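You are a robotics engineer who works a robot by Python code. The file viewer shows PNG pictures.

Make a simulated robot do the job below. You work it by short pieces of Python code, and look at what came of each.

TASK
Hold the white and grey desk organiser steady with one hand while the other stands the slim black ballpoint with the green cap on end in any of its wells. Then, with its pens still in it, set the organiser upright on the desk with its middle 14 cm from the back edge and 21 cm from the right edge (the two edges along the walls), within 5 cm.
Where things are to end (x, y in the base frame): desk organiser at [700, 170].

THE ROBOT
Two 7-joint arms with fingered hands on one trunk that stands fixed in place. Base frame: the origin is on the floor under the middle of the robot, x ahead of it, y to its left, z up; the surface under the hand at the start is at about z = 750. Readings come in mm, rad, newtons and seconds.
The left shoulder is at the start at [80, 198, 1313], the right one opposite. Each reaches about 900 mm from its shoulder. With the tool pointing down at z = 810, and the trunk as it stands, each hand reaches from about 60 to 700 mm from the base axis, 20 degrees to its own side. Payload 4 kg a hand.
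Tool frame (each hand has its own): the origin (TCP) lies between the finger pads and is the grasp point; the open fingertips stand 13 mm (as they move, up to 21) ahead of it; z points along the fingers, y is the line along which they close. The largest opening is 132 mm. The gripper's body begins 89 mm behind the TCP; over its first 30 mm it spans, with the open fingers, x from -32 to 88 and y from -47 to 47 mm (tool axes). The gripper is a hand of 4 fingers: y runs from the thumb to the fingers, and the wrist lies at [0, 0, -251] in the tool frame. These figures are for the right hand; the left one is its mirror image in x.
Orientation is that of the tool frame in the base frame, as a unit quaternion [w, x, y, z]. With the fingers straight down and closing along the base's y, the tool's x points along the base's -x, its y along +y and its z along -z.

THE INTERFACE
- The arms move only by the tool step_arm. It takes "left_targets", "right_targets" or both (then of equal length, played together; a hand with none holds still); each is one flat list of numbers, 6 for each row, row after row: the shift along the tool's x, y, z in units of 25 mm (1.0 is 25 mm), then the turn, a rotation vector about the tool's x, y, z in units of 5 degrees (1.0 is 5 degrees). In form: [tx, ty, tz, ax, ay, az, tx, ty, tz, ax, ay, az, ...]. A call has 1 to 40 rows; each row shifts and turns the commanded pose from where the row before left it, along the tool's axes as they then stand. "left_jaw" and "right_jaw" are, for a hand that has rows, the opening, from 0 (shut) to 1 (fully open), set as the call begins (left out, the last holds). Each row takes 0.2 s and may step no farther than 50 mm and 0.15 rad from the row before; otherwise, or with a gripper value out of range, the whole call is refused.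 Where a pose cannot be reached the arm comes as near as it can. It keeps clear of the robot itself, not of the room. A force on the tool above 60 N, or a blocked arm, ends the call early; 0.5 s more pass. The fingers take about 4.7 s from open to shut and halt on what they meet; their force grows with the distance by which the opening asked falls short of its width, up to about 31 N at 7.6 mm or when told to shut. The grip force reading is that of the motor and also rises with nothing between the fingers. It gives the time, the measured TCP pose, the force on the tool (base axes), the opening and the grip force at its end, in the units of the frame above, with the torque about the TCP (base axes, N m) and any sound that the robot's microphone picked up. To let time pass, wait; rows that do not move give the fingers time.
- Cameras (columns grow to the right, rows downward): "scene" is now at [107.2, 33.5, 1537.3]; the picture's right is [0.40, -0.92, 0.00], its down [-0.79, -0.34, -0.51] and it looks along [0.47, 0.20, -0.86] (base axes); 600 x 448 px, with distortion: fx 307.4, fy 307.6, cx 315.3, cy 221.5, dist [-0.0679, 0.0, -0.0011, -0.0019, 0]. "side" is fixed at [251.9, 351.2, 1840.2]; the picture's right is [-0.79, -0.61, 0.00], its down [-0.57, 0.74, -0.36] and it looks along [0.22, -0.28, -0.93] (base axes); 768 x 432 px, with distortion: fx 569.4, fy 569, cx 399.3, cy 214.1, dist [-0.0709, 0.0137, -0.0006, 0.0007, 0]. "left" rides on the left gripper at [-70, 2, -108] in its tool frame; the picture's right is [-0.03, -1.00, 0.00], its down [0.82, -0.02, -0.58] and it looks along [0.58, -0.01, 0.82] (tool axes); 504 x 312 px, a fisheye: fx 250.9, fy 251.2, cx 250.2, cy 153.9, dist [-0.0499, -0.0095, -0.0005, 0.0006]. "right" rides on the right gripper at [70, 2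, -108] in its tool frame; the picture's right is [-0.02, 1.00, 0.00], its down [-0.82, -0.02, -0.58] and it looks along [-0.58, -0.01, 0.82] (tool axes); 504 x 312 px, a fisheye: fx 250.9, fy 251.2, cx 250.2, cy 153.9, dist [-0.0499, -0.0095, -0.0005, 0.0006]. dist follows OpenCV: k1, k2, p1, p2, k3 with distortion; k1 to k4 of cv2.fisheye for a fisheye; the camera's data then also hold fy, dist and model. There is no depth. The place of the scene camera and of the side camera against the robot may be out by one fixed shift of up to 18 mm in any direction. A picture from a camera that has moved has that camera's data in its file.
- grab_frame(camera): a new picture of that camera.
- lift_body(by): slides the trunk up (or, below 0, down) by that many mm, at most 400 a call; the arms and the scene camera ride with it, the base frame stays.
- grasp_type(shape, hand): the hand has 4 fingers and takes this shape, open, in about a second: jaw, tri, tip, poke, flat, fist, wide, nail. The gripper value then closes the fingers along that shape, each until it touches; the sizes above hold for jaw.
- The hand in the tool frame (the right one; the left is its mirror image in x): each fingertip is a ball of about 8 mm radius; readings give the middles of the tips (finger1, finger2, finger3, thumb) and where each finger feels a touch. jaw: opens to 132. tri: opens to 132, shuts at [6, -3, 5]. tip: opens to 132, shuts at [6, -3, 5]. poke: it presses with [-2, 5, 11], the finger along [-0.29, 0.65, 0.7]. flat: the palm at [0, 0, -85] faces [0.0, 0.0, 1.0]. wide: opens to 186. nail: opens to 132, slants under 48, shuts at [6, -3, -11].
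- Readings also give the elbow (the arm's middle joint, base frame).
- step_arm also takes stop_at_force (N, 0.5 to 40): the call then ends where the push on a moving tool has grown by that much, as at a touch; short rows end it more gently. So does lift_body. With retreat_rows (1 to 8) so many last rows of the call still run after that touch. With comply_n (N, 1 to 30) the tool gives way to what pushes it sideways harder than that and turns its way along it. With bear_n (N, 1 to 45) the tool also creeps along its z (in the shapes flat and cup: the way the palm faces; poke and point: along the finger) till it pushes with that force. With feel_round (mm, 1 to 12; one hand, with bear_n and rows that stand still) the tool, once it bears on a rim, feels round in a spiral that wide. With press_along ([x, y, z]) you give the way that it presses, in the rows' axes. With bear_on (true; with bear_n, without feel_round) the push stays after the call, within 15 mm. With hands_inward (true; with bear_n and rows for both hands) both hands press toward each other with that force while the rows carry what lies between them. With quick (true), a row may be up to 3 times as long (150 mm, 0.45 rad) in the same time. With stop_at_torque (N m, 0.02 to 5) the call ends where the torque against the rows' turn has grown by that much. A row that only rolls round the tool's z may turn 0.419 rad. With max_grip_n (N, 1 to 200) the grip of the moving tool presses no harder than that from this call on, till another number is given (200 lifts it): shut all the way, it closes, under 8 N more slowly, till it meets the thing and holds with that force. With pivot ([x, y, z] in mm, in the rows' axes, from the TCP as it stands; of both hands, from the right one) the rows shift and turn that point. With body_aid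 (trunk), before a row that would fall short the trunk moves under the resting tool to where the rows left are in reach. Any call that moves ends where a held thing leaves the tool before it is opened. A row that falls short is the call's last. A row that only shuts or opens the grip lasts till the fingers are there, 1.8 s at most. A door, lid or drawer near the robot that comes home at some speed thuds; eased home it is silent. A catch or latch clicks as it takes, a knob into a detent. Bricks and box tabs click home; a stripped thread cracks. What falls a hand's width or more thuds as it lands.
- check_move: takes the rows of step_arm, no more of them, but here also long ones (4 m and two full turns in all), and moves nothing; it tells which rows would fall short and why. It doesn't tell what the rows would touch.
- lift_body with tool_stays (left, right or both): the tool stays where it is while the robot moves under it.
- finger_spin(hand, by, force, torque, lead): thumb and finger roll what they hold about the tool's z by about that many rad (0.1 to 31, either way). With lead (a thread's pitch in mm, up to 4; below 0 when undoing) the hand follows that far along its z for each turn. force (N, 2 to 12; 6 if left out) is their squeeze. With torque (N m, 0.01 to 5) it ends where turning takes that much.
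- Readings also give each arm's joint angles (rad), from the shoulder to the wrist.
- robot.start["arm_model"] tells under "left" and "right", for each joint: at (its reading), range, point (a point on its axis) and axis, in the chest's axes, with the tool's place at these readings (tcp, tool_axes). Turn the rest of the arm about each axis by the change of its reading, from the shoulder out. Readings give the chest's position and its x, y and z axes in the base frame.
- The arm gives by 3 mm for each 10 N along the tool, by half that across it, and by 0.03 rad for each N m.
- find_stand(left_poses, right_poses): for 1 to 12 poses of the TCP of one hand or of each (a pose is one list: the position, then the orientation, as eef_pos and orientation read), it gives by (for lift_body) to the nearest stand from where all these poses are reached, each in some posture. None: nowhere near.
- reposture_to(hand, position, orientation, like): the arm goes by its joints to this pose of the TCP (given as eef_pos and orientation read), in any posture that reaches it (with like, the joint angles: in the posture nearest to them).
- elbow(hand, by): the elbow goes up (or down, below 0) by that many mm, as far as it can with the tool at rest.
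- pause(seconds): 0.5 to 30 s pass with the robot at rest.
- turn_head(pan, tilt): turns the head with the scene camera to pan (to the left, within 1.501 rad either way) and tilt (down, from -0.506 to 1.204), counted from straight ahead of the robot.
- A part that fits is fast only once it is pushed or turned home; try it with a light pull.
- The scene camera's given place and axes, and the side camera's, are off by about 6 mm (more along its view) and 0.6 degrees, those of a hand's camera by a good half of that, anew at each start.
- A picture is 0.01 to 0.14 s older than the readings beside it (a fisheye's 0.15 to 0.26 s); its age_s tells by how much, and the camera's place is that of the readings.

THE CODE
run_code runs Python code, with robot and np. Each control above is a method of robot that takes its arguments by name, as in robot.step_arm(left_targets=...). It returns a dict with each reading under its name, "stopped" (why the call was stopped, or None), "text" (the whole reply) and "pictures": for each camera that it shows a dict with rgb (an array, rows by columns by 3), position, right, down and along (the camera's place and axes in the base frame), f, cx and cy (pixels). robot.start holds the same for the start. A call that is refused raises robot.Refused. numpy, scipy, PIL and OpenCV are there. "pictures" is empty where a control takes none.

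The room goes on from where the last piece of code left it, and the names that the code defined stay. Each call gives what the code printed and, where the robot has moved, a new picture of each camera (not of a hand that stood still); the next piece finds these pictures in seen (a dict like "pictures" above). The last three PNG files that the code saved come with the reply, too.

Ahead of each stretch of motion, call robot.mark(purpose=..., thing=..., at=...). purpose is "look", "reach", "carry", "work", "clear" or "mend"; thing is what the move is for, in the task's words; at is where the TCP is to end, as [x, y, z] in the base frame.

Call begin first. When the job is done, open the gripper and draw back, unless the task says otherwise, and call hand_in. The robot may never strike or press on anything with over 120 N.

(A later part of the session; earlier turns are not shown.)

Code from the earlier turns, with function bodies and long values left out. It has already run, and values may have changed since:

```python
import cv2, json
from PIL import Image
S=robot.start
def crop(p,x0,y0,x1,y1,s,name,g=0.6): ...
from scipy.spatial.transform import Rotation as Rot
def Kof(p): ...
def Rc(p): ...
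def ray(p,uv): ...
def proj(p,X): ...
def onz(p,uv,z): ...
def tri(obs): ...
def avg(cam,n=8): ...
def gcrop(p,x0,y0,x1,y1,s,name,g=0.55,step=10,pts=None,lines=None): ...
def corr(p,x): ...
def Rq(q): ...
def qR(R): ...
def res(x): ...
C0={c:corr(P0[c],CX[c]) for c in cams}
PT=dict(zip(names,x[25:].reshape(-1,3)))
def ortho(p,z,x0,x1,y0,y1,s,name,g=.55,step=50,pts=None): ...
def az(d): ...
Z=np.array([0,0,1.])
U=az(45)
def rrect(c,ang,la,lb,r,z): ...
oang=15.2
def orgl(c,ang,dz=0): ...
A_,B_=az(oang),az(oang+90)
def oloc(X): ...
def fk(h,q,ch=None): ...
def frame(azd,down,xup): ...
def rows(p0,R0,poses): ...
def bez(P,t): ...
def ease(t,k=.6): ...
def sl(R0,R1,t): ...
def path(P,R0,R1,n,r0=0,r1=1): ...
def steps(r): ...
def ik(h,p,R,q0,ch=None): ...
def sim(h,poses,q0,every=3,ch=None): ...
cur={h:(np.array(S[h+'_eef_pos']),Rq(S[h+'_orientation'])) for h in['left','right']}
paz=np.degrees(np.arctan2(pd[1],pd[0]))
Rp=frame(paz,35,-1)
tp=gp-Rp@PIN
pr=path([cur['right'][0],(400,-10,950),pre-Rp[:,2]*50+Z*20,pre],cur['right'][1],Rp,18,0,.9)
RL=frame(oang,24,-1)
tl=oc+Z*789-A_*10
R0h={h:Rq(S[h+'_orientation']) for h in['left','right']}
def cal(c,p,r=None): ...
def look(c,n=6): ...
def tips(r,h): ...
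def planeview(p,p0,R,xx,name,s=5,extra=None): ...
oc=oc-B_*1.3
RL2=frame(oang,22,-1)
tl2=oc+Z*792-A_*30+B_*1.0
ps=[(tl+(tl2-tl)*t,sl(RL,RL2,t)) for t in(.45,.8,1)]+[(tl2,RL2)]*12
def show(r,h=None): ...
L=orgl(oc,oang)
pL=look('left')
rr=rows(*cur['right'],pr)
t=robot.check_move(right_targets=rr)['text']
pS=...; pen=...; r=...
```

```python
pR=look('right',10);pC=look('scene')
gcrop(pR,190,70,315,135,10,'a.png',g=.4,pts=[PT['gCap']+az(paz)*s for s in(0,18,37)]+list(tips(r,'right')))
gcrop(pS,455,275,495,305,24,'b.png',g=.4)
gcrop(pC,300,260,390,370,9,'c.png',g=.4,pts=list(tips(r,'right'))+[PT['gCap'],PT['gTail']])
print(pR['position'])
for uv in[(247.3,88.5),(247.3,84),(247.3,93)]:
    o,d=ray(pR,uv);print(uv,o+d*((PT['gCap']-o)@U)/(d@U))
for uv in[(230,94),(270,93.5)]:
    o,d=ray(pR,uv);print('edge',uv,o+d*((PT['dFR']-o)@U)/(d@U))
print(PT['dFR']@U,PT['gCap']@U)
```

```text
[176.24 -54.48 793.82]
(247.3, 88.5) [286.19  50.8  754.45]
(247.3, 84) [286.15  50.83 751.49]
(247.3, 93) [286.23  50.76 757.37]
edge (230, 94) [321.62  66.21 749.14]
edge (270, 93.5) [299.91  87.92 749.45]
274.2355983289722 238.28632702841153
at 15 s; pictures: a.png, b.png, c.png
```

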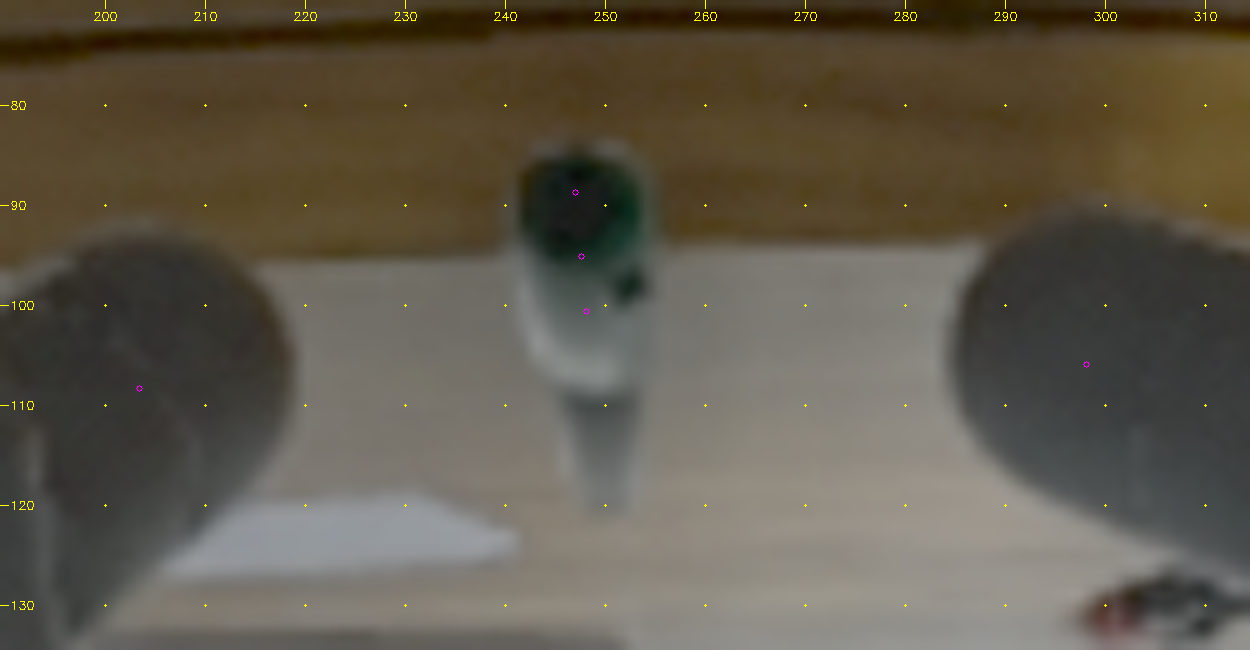

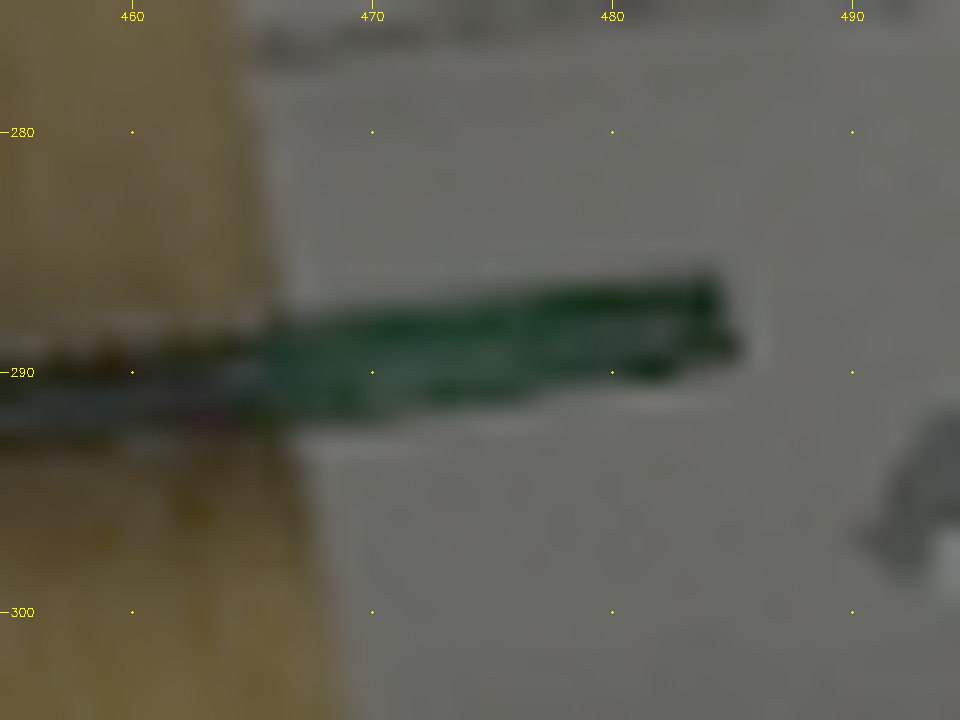

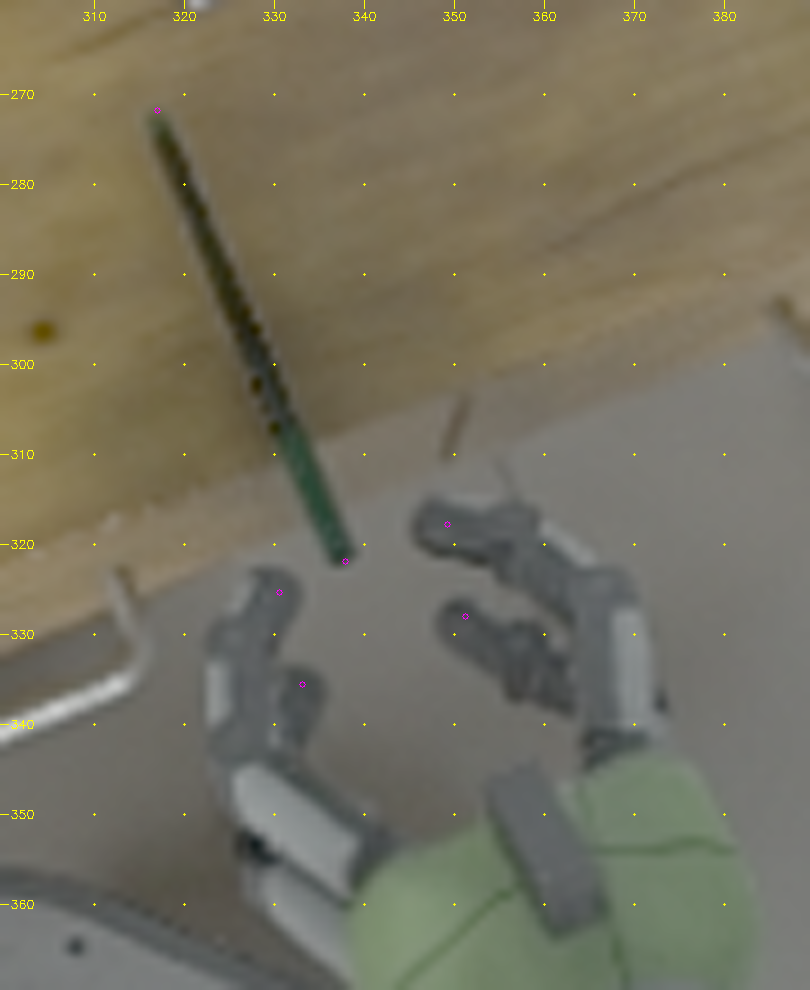

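```python
PIN=np.array([18,0,5.3])
gp=PT['gCap']+az(paz)*18;gp[2]=754.5
def meas(r,h): return np.array(r[h+'_eef_pos']),Rq(r[h+'_orientation'])
pm,Rm=meas(r,'right');d=gp-(pm+Rm@PIN);print(d,cur['right'][0]-pm)
p0=cur['right'][0];tp=p0+d
ps=path([p0,tp],Rp,Rp,5)
r=robot.step_arm(right_targets=rows(*cur['right'],ps),right_jaw=19/132);cur['right']=ps[-1];show(r,'right')
pm,Rm=meas(r,'right');print(pm+Rm@PIN,gp)
pR=look('right');pS=look('side')
gcrop(pR,190,70,315,135,10,'a.png',g=.4,pts=[PT['gCap']+az(paz)*s for s in(0,18,37)]+list(tips(r,'right')))
gcrop(pS,395,225,575,345,7,'b.png',lines=pen,g=.45,pts=tips(r,'right'))
```

```text
[ 34.82  31.59 -16.69] [ 1.12  2.48 -0.85]
time_s: 16.1
right_eef_pos: [303.9, 67.0, 771.0]
right_orientation: [0.429, -0.337, 0.82, 0.176]
right_force: [-0.1, 0.4, -1.5]
right_moment: [-0.02, -0.01, 0.02]
right_finger_gap: 17.8
right_finger_force: 0.1
right_shape: tip
right_fingertips: [[17.8, 16.6, 4.9], [-18.1, 16.9, 4.6], [-17.5, -17.3, 4.7], [18.2, -18.6, 5.4]]
right_joint angles: [-1.0, -0.45, -0.225, 2.049, 2.592, 0.527, 1.937]
right_elbow: [0.7, -321.2, 1010.7]
right joints allow a turn about the tool's z of: [1.047, -4.887]
chest position: [1.2, -0.3, 1317.1]
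[299.7   62.84 753.19] [299.12  63.32 754.5 ]
at 16 s; pictures: scene, right, side, a.png, b.png
```

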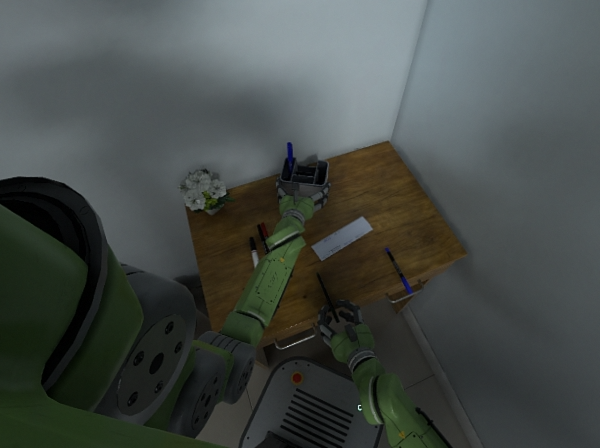

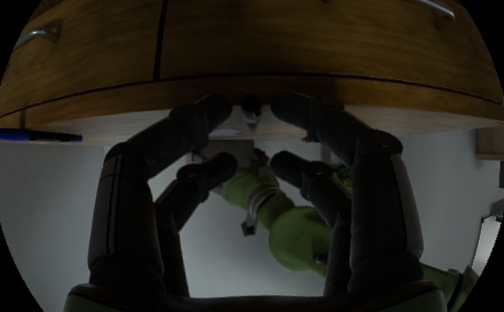

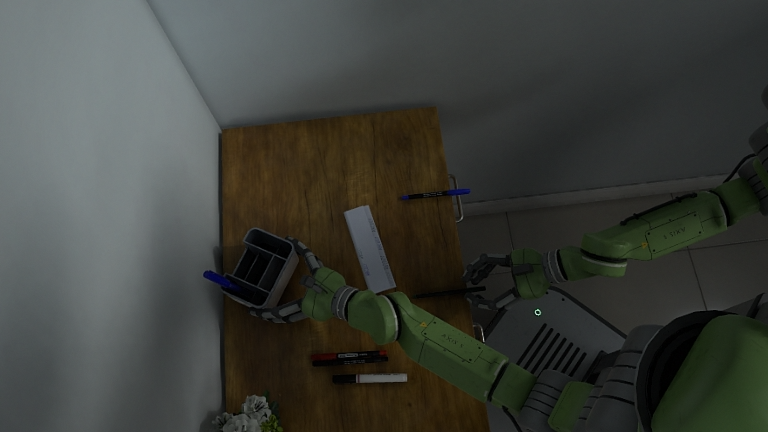

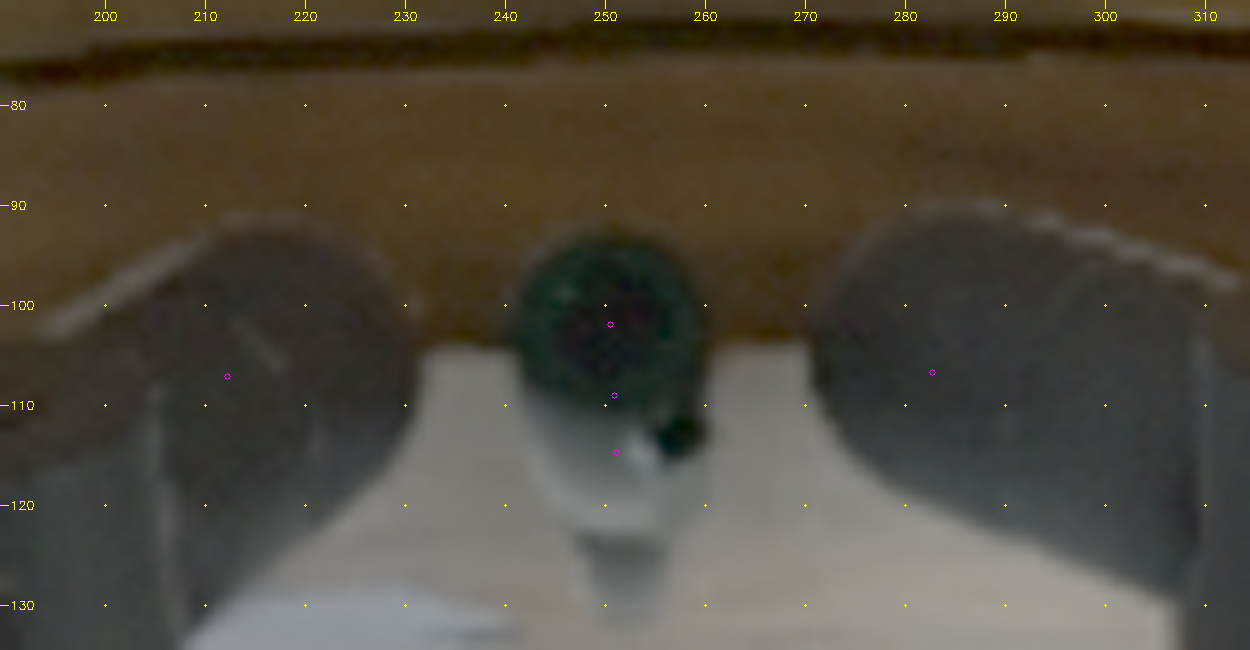

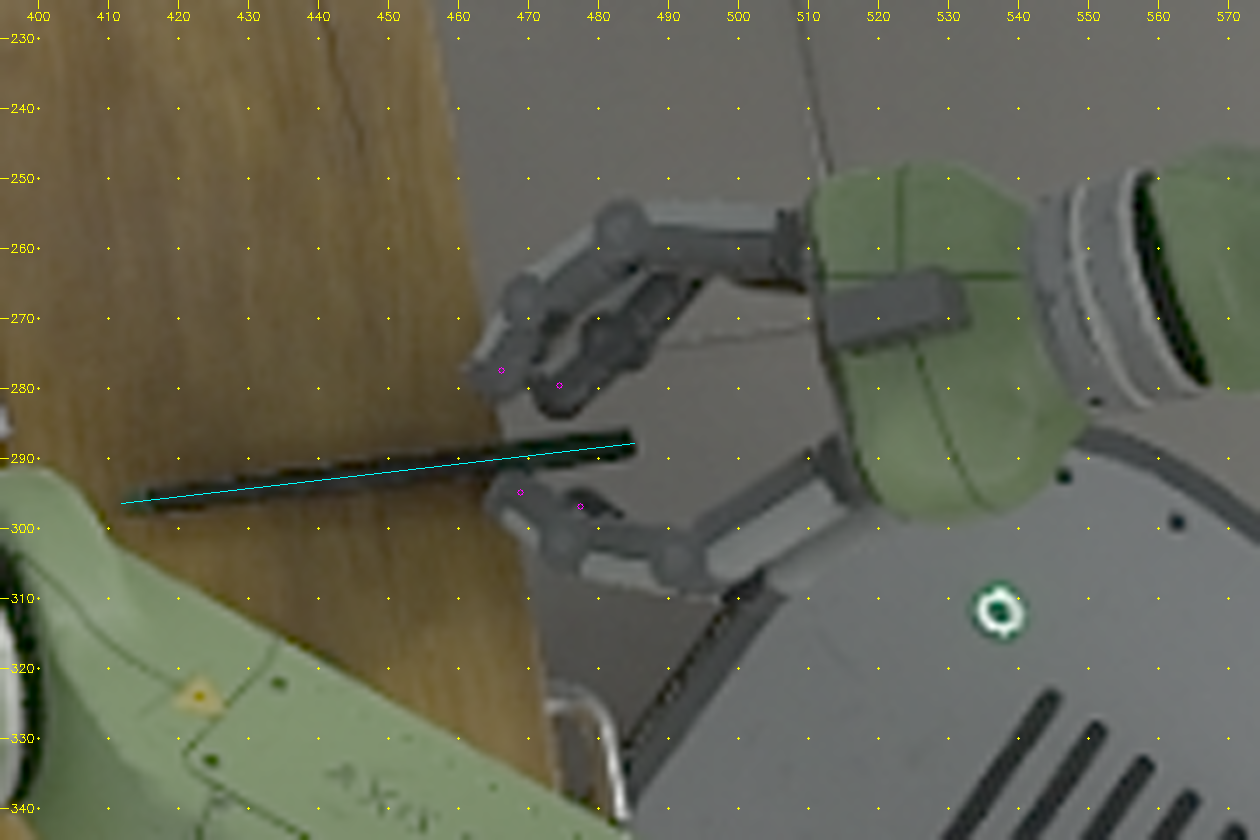

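```python
tp=tp+Z*1.4
ps=[(tp,Rp)]*6
r=robot.step_arm(right_targets=rows(*cur['right'],ps),right_jaw=0,max_grip_n=10);cur['right']=ps[-1];show(r)
pR=look('right');pS=look('side')
gcrop(pR,190,70,315,185,8,'a.png',g=.4,pts=[PT['gCap']+az(paz)*s for s in(0,18,37,144)]+list(tips(r,'right')))
gcrop(pS,395,225,575,345,7,'b.png',lines=pen,g=.45,pts=tips(r,'right'))
```

```text
time_s: 17.5
left_eef_pos: [607.6, 288.5, 794.1]
left_orientation: [0.555, -0.107, 0.822, 0.073]
left_force: [0.3, 0.0, -0.8]
left_mean force: [0.03, -0.05, 0.31]
left_moment: [0.01, 0.07, 0.01]
left_finger_gap: 128.0
left_finger_force: 13.9
left_shape: wide
left_fingertips: [[-18.4, 75.3, 3.7], [18.4, 70.1, 5.6], [18.5, -70.1, 6.3], [-18.1, -73.8, 6.0]]
left_touch: [[-18.8, 68.4, -3.9], [18.3, 66.0, 7.5], [17.5, -65.0, 7.3], [-19.1, -66.8, -6.2]]
left_joint angles: [0.103, -0.159, 0.166, 1.37, -0.59, -0.281, 2.347]
left_elbow: [88.1, 198.5, 984.8]
right_eef_pos: [305.1, 66.3, 773.4]
right_orientation: [0.429, -0.337, 0.82, 0.176]
right_force: [0.3, -0.3, 1.0]
right_mean force: [0.13, -0.09, 0.06]
right_moment: [0.0, 0.0, 0.04]
right_finger_gap: 0.5
right_finger_force: 10.0
right_shape: tip
right_fingertips: [[17.8, 12.5, 5.7], [-17.3, 5.2, 3.4], [-18.3, -4.9, 3.6], [17.6, -8.4, 5.5]]
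right_touch: [[17.8, 7.1, 5.7], -, -, [18.3, -3.1, 5.7]]
right_joint angles: [-1.0, -0.454, -0.223, 2.054, 2.594, 0.532, 1.932]
right_elbow: [-4.6, -324.8, 1013.5]
right joints allow a turn about the tool's z of: [1.047, -4.887]
chest position: [1.2, -0.4, 1317.1]
at 18 s; pictures: scene, right, side, a.png, b.png
```

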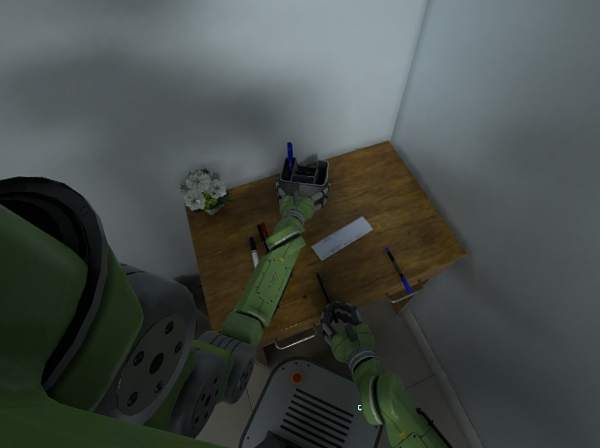

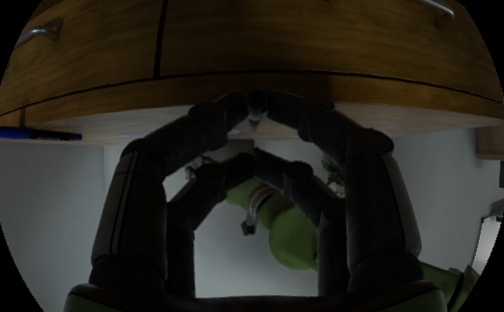

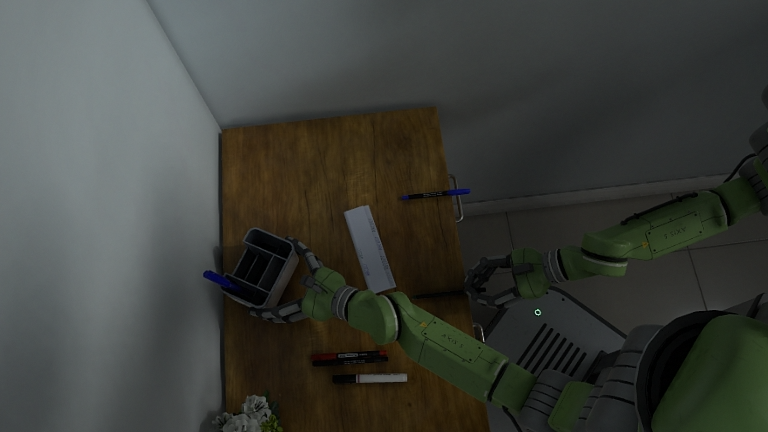

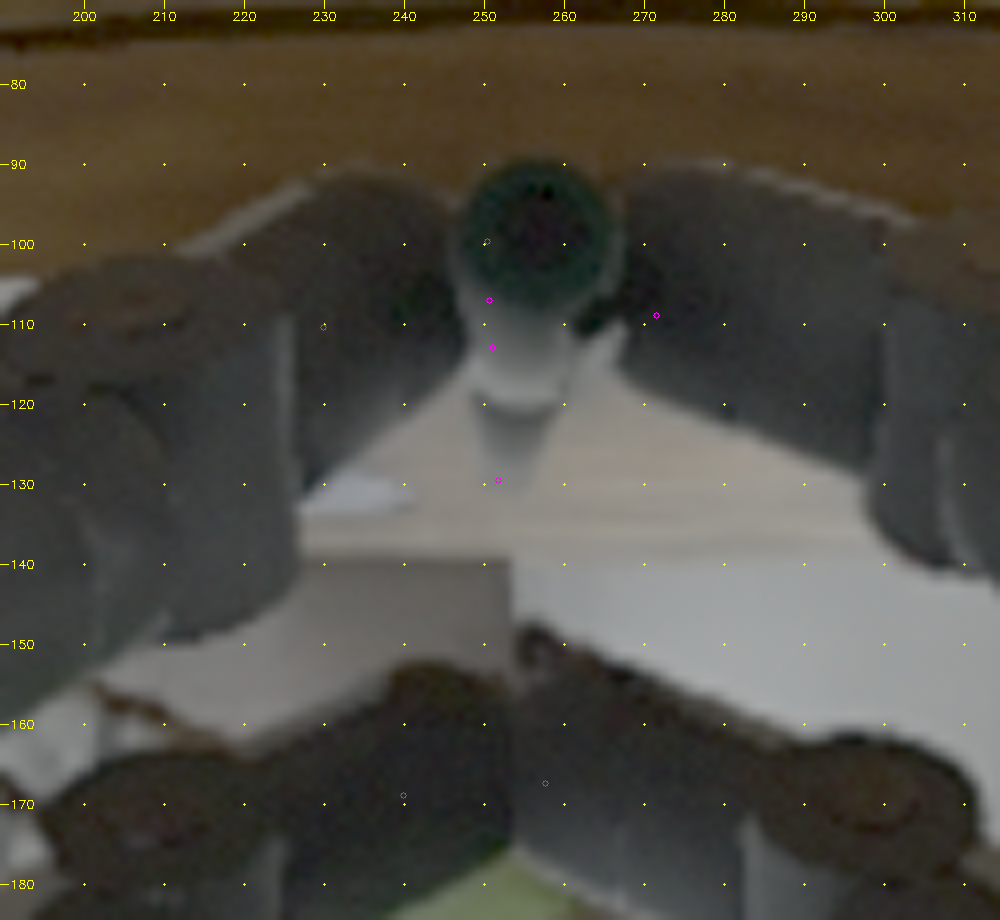

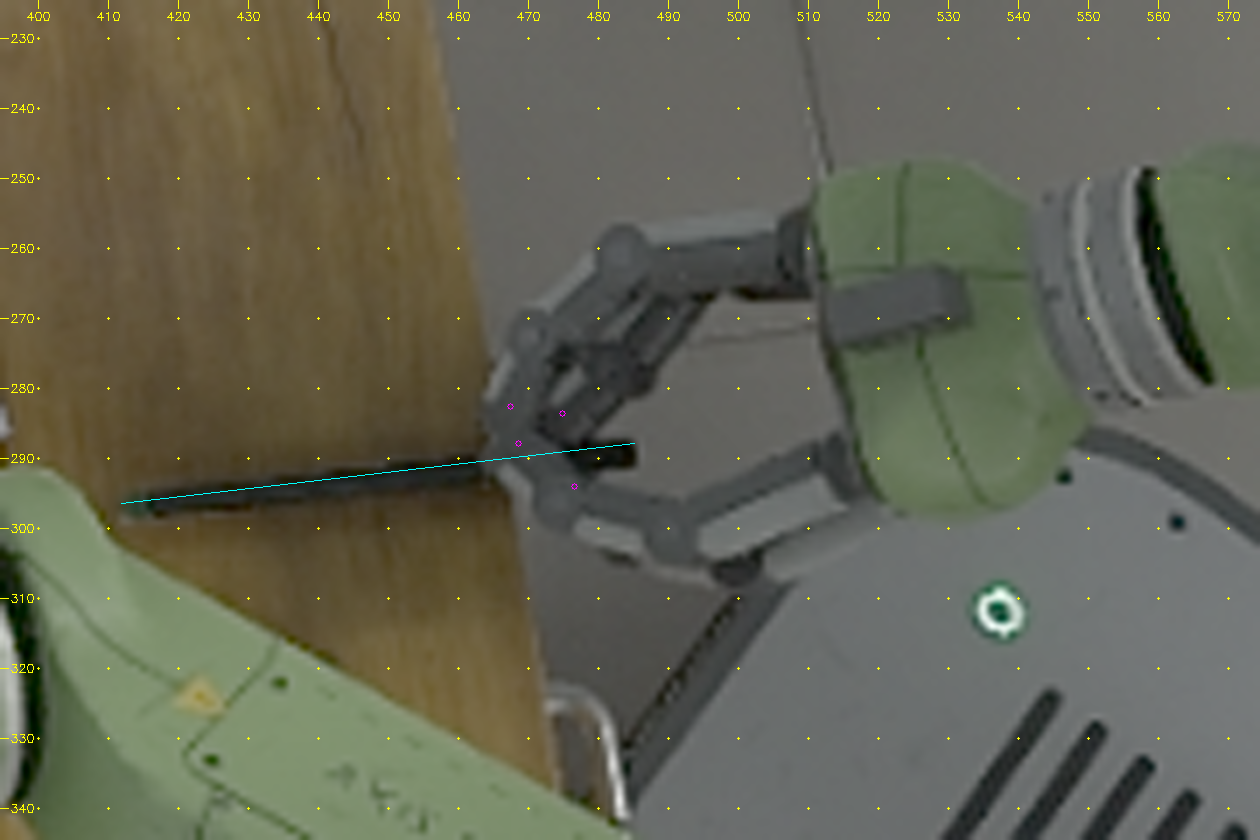

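```python
oc=oc+A_*1.7+B_*0.5
PIN=np.array([18,2,5.6]);TD=Rp.T@az(paz-1)
well=oc-29.5*A_-48*B_
Ri=frame(38,55,1)
pl_,Rl_=meas(r,'left');J=fk('left',r['left_joint angles'],np.array(r['chest position']))[2]
W=lambda *v:pl_+Rl_@np.array(v,float)
caps=[(J[3],J[4],70),(J[4],J[5],55),(J[5],J[5]+1e-3,70),(J[5],W(0,0,-150),48),(W(0,-15,-115),W(0,15,-115),40),(W(-75,0,-115),W(-30,0,-130),18)]
for sx in(1,-1):
    for sy in(1,-1): caps+=[(W(18*sx,29*sy,-88),W(18*sx,59*sy,-50),11),(W(18*sx,59*sy,-50),W(18*sx,74*sy,5),11)]
def clr(X):
    return min(np.linalg.norm(X-(a+(b-a)*np.clip((X-a)@(b-a)/((b-a)@(b-a)),0,1)))-rad for a,b,rad in caps)
g0=tp+Rp@PIN;g1=well+Z*(833+126+18)
N=32;car=[]
for i in range(1,N+1):
    t=i/N;s=ease(np.clip((t-.1)/.75,0,1),.4)
    R=frame(paz+(38-paz)*s,35+20*s,-1)@Rot.from_rotvec([0,0,-np.pi*s]).as_matrix()
    g=bez([g0,g0+Z*130+[5,-10,0],(440,0,970),(600,170,1015),g1],ease(t,.5));car.append((g-R@PIN,R))
    tail=g+R@TD*126
    hp=[g-R@PIN+R@np.array(v,float) for v in[(sx*18,sy*45,-45) for sx in(1,-1) for sy in(1,-1)]+[(80,0,-115)]]
    print(i,g.round(),tail.round(),round(min(clr(g+R@TD*k) for k in(0,60,126))),round(min(clr(q) for q in hp)-12))
rr=rows(*cur['right'],car);print(steps(rr))
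print(robot.check_move(right_targets=rows(*cur['right'],car+[(car[-1][0]-Z*50,Ri),(car[-1][0]-Z*100,Ri)]))['text'])
```

```text
1 [300.  67. 764.] [391. 154. 764.] 76 93
2 [301.  66. 774.] [392. 153. 774.] 68 89
3 [303.  64. 785.] [394. 151. 785.] 60 84
4 [306.  63. 797.] [394. 153. 796.] 50 81
5 [310.  61. 809.] [394. 155. 807.] 41 78
6 [316.  59. 822.] [394. 158. 817.] 31 77
7 [323.  57. 836.] [395. 161. 827.] 22 76
8 [332.  56. 849.] [396. 163. 836.] 15 77
9 [342.  55. 863.] [399. 165. 844.] 9 79
10 [354.  54. 877.] [403. 167. 851.] 5 83
11 [367.  55. 890.] [408. 169. 856.] 2 87
12 [381.  56. 903.] [414. 171. 861.] 2 92
13 [397.  59. 915.] [421. 172. 864.] 4 98
14 [414.  64. 926.] [430. 173. 866.] 8 100
15 [431.  69. 937.] [440. 174. 868.] 14 98
16 [449.  76. 947.] [452. 175. 868.] 22 96
17 [466.  85. 956.] [464. 176. 868.] 24 95
18 [484.  95. 964.] [478. 177. 868.] 27 94
19 [502. 106. 971.] [492. 178. 868.] 31 93
20 [519. 118. 976.] [507. 180. 868.] 33 94
21 [535. 131. 981.] [522. 183. 867.] 32 95
22 [549. 144. 985.] [537. 186. 867.] 33 97
23 [563. 157. 987.] [552. 190. 866.] 37 99
24 [575. 170. 989.] [566. 194. 865.] 35 102
25 [586. 183. 989.] [579. 199. 864.] 30 103
26 [595. 195. 989.] [591. 204. 863.] 28 95
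27 [603. 206. 988.] [601. 209. 862.] 27 89
28 [609. 217. 986.] [608. 218. 860.] 26 83
29 [614. 226. 984.] [613. 227. 858.] 27 77
30 [618. 233. 982.] [616. 235. 856.] 28 72
31 [620. 240. 979.] [619. 242. 853.] 30 68
32 [622. 245. 977.] [621. 247. 851.] 31 65
(np.float64(19.8), np.float64(0.154))
every row is in reach
right fingertips at the last pose, as now bent (base frame): [[627.0, 235.0, 878.0], [599.0, 221.0, 859.0], [593.0, 229.0, 859.0], [615.0, 250.0, 878.0]]
at 18 s; pictures: scene, side
```

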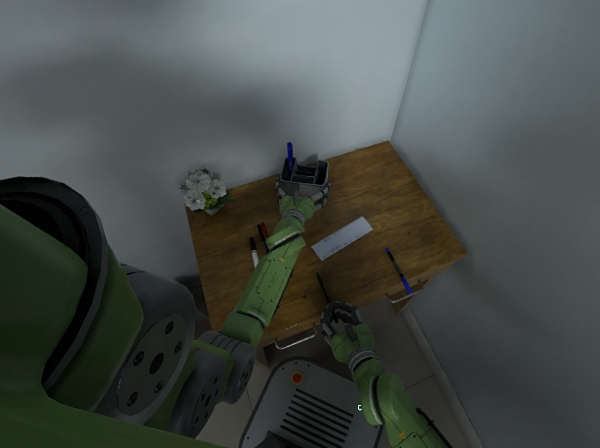

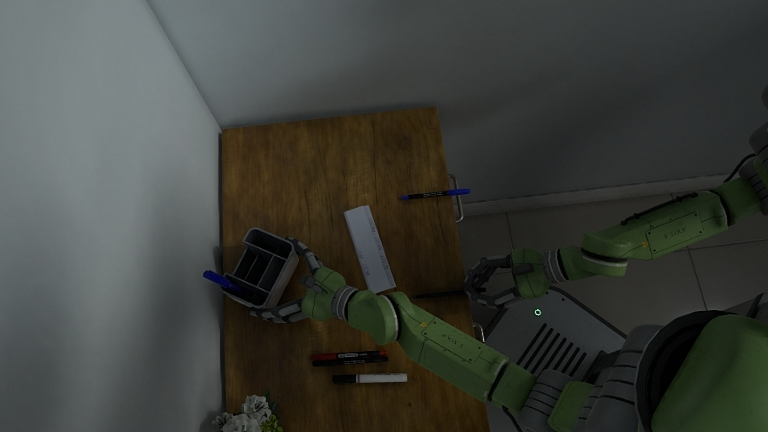

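```python
N=33;car=[];cl=[]
for i in range(1,N+1):
    t=i/N;s=ease(np.clip((t-.1)/.78,0,1),.3)
    R=frame(paz+(38-paz)*s-14*np.sin(np.pi*np.clip((t-.03)/.8,0,1)),35+20*s,-1)@Rot.from_rotvec([0,0,-np.pi*s]).as_matrix()
    g=bez([g0,g0+Z*120+[15,-35,0],(450,-40,960),(610,160,1015),g1],ease(t,.5));car.append((g-R@PIN,R))
    cl.append(round(min(clr(g+R@TD*k) for k in(0,60,126))))
print(cl);print(steps(rows(*cur['right'],car)))
t=robot.check_move(right_targets=rows(*cur['right'],car+[(car[-1][0]-Z*50,Ri),(car[-1][0]-Z*100,Ri)]))['text'];print(t)
if t.startswith('every') and min(cl)>25:
    robot.mark(purpose='carry',thing='slim black ballpoint with the green cap',at=(car[-1][0]-Z*96).round().tolist())
    r=robot.step_arm(right_targets=rows(*cur['right'],car[:4]));cur['right']=car[3];show(r,'right')
    pR=look('right');pC=look('scene');pm,Rm=meas(r,'right');g=pm+Rm@PIN
    pen=[np.array([g-Rm@TD*18,g+Rm@TD*126])]
    gcrop(pR,190,70,315,185,8,'a.png',g=.4,pts=pen[0])
    gcrop(pC,280,240,400,360,8,'b.png',pts=pen[0],g=.45)
```

```text
[78, 74, 70, 65, 60, 56, 52, 49, 48, 47, 48, 49, 51, 54, 57, 56, 55, 54, 51, 47, 44, 43, 44, 40, 34, 30, 28, 27, 27, 27, 28, 30, 31]
(np.float64(19.5), np.float64(0.147))
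every row is in reach
right fingertips at the last pose, as now bent (base frame): [[627.0, 234.0, 878.0], [599.0, 221.0, 859.0], [593.0, 229.0, 859.0], [615.0, 250.0, 878.0]]
time_s: 18.7
right_eef_pos: [312.9, 55.0, 811.7]
right_orientation: [0.437, -0.328, 0.825, 0.142]
right_force: [1.1, 0.2, -0.5]
right_moment: [0.01, 0.0, -0.03]
right_finger_gap: 0.6
right_finger_force: 10.3
right_shape: tip
right_fingertips: [[17.8, 12.5, 5.7], [-17.3, 5.2, 3.4], [-18.3, -4.9, 3.6], [17.6, -8.4, 5.5]]
right_touch: [[17.9, 7.4, 6.1], -, -, [17.7, -3.1, 6.4]]
right_joint angles: [-1.025, -0.504, -0.178, 2.176, 2.475, 0.721, 1.92]
right_elbow: [-2.7, -332.6, 1017.5]
right joints allow a turn about the tool's z of: [1.047, -4.887]
chest position: [1.1, -0.4, 1317.0]
at 19 s; pictures: scene, right, side, a.png, b.png
```

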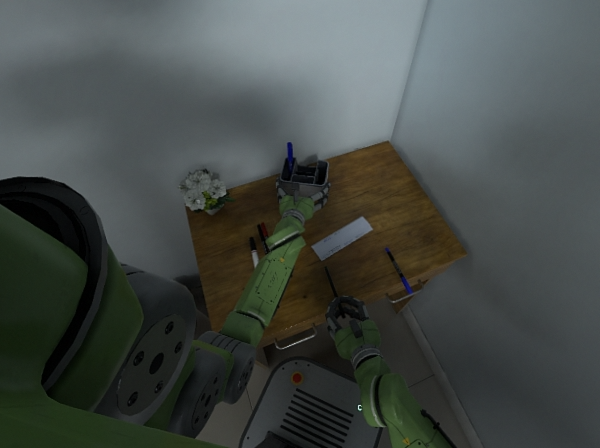

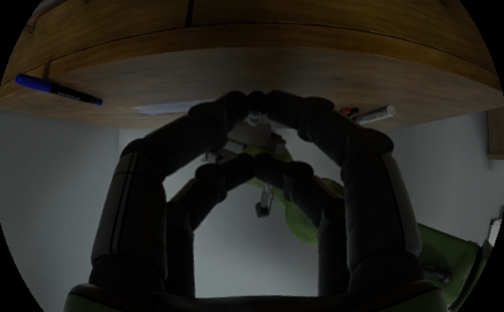

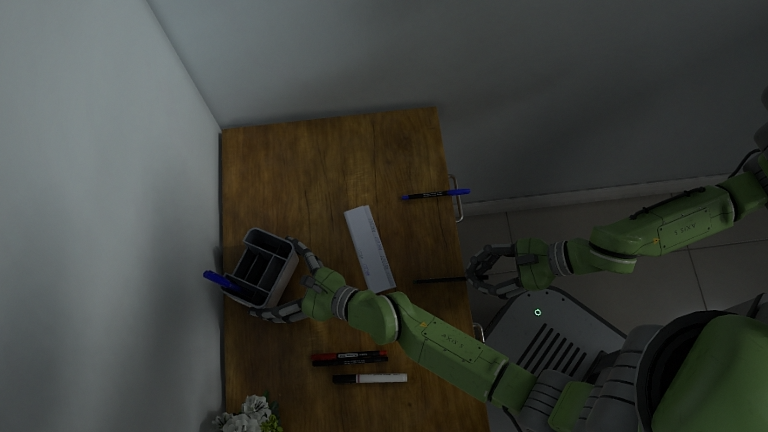

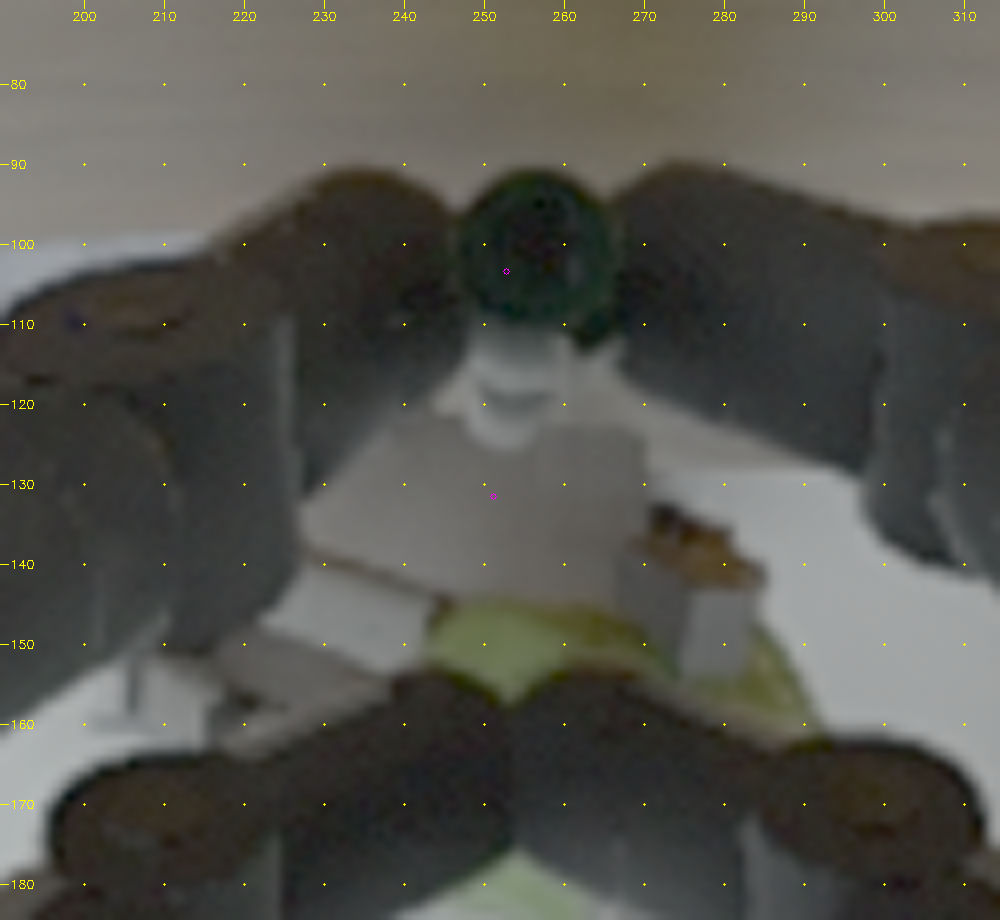

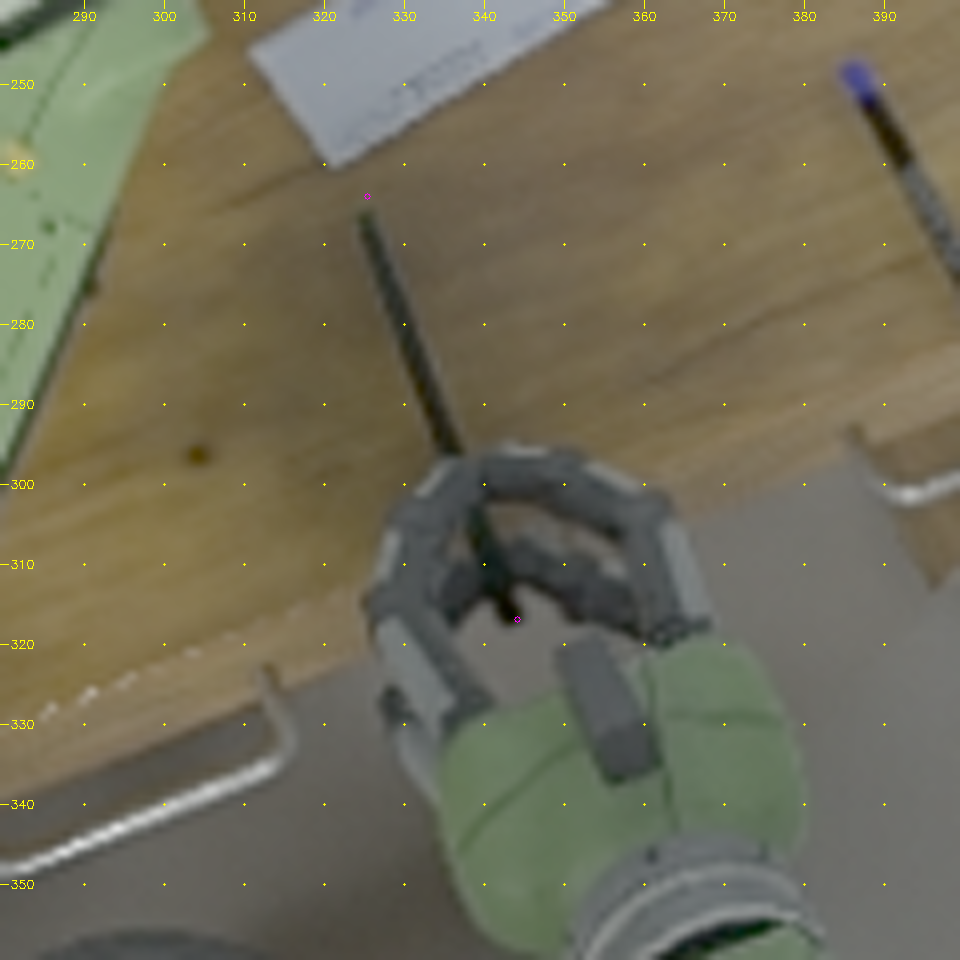

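```python
r=robot.step_arm(right_targets=rows(*cur['right'],car[4:]));cur['right']=car[-1];show(r)
pR=look('right');pL=look('left');pS=look('side');pC=look('scene');pm,Rm=meas(r,'right');g=pm+Rm@PIN
pen=[np.array([g-Rm@TD*18,g+Rm@TD*126])];L=orgl(oc,oang)
gcrop(pR,150,30,360,200,6,'a.png',g=.4,pts=list(pen[0])+[well+Z*833],lines=[L[0]]+L[2:])
gcrop(pL,250,0,450,150,6,'b.png',pts=[g+Rm@TD*k for k in(100,110,126)]+[well+Z*833],lines=[L[0]]+L[2:],g=.45)
gcrop(pS,195,180,350,320,7,'c.png',pts=list(pen[0])+[well+Z*833],lines=[L[0]]+L[2:],g=.45)
```

```text
time_s: 25.9
left_eef_pos: [607.6, 288.8, 794.0]
left_orientation: [0.555, -0.108, 0.822, 0.073]
left_force: [0.0, 0.6, 1.3]
left_moment: [0.04, 0.09, 0.02]
left_finger_gap: 128.0
left_finger_force: 13.8
left_shape: wide
left_fingertips: [[-18.4, 75.3, 3.7], [18.4, 70.1, 5.6], [18.5, -70.1, 6.3], [-18.1, -73.8, 6.0]]
left_touch: [[-19.0, 68.8, -4.9], [18.7, 65.8, 7.6], [17.3, -65.5, 6.9], [-18.6, -66.3, -5.8]]
left_joint angles: [0.101, -0.164, 0.166, 1.375, -0.59, -0.283, 2.349]
left_elbow: [87.3, 198.0, 982.0]
right_eef_pos: [606.1, 232.6, 973.4]
right_orientation: [-0.097, 0.901, 0.313, 0.285]
right_force: [-0.1, -0.2, -0.4]
right_moment: [0.0, -0.03, 0.01]
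right_finger_gap: 0.6
right_finger_force: 10.0
right_shape: tip
right_fingertips: [[17.8, 12.5, 5.7], [-17.3, 5.2, 3.4], [-18.3, -4.9, 3.6], [17.6, -8.4, 5.5]]
right_touch: [[18.2, 7.6, 6.4], -, -, [17.7, -2.5, 5.1]]
right_joint angles: [-0.693, 0.593, 0.206, 1.201, 2.623, 1.662, -2.049]
right_elbow: [266.1, -45.3, 1083.9]
right joints allow a turn about the tool's z of: [5.061, -0.873]
chest position: [2.2, 1.2, 1316.3]
at 26 s; pictures: scene, right, side, a.png, b.png, c.png
```

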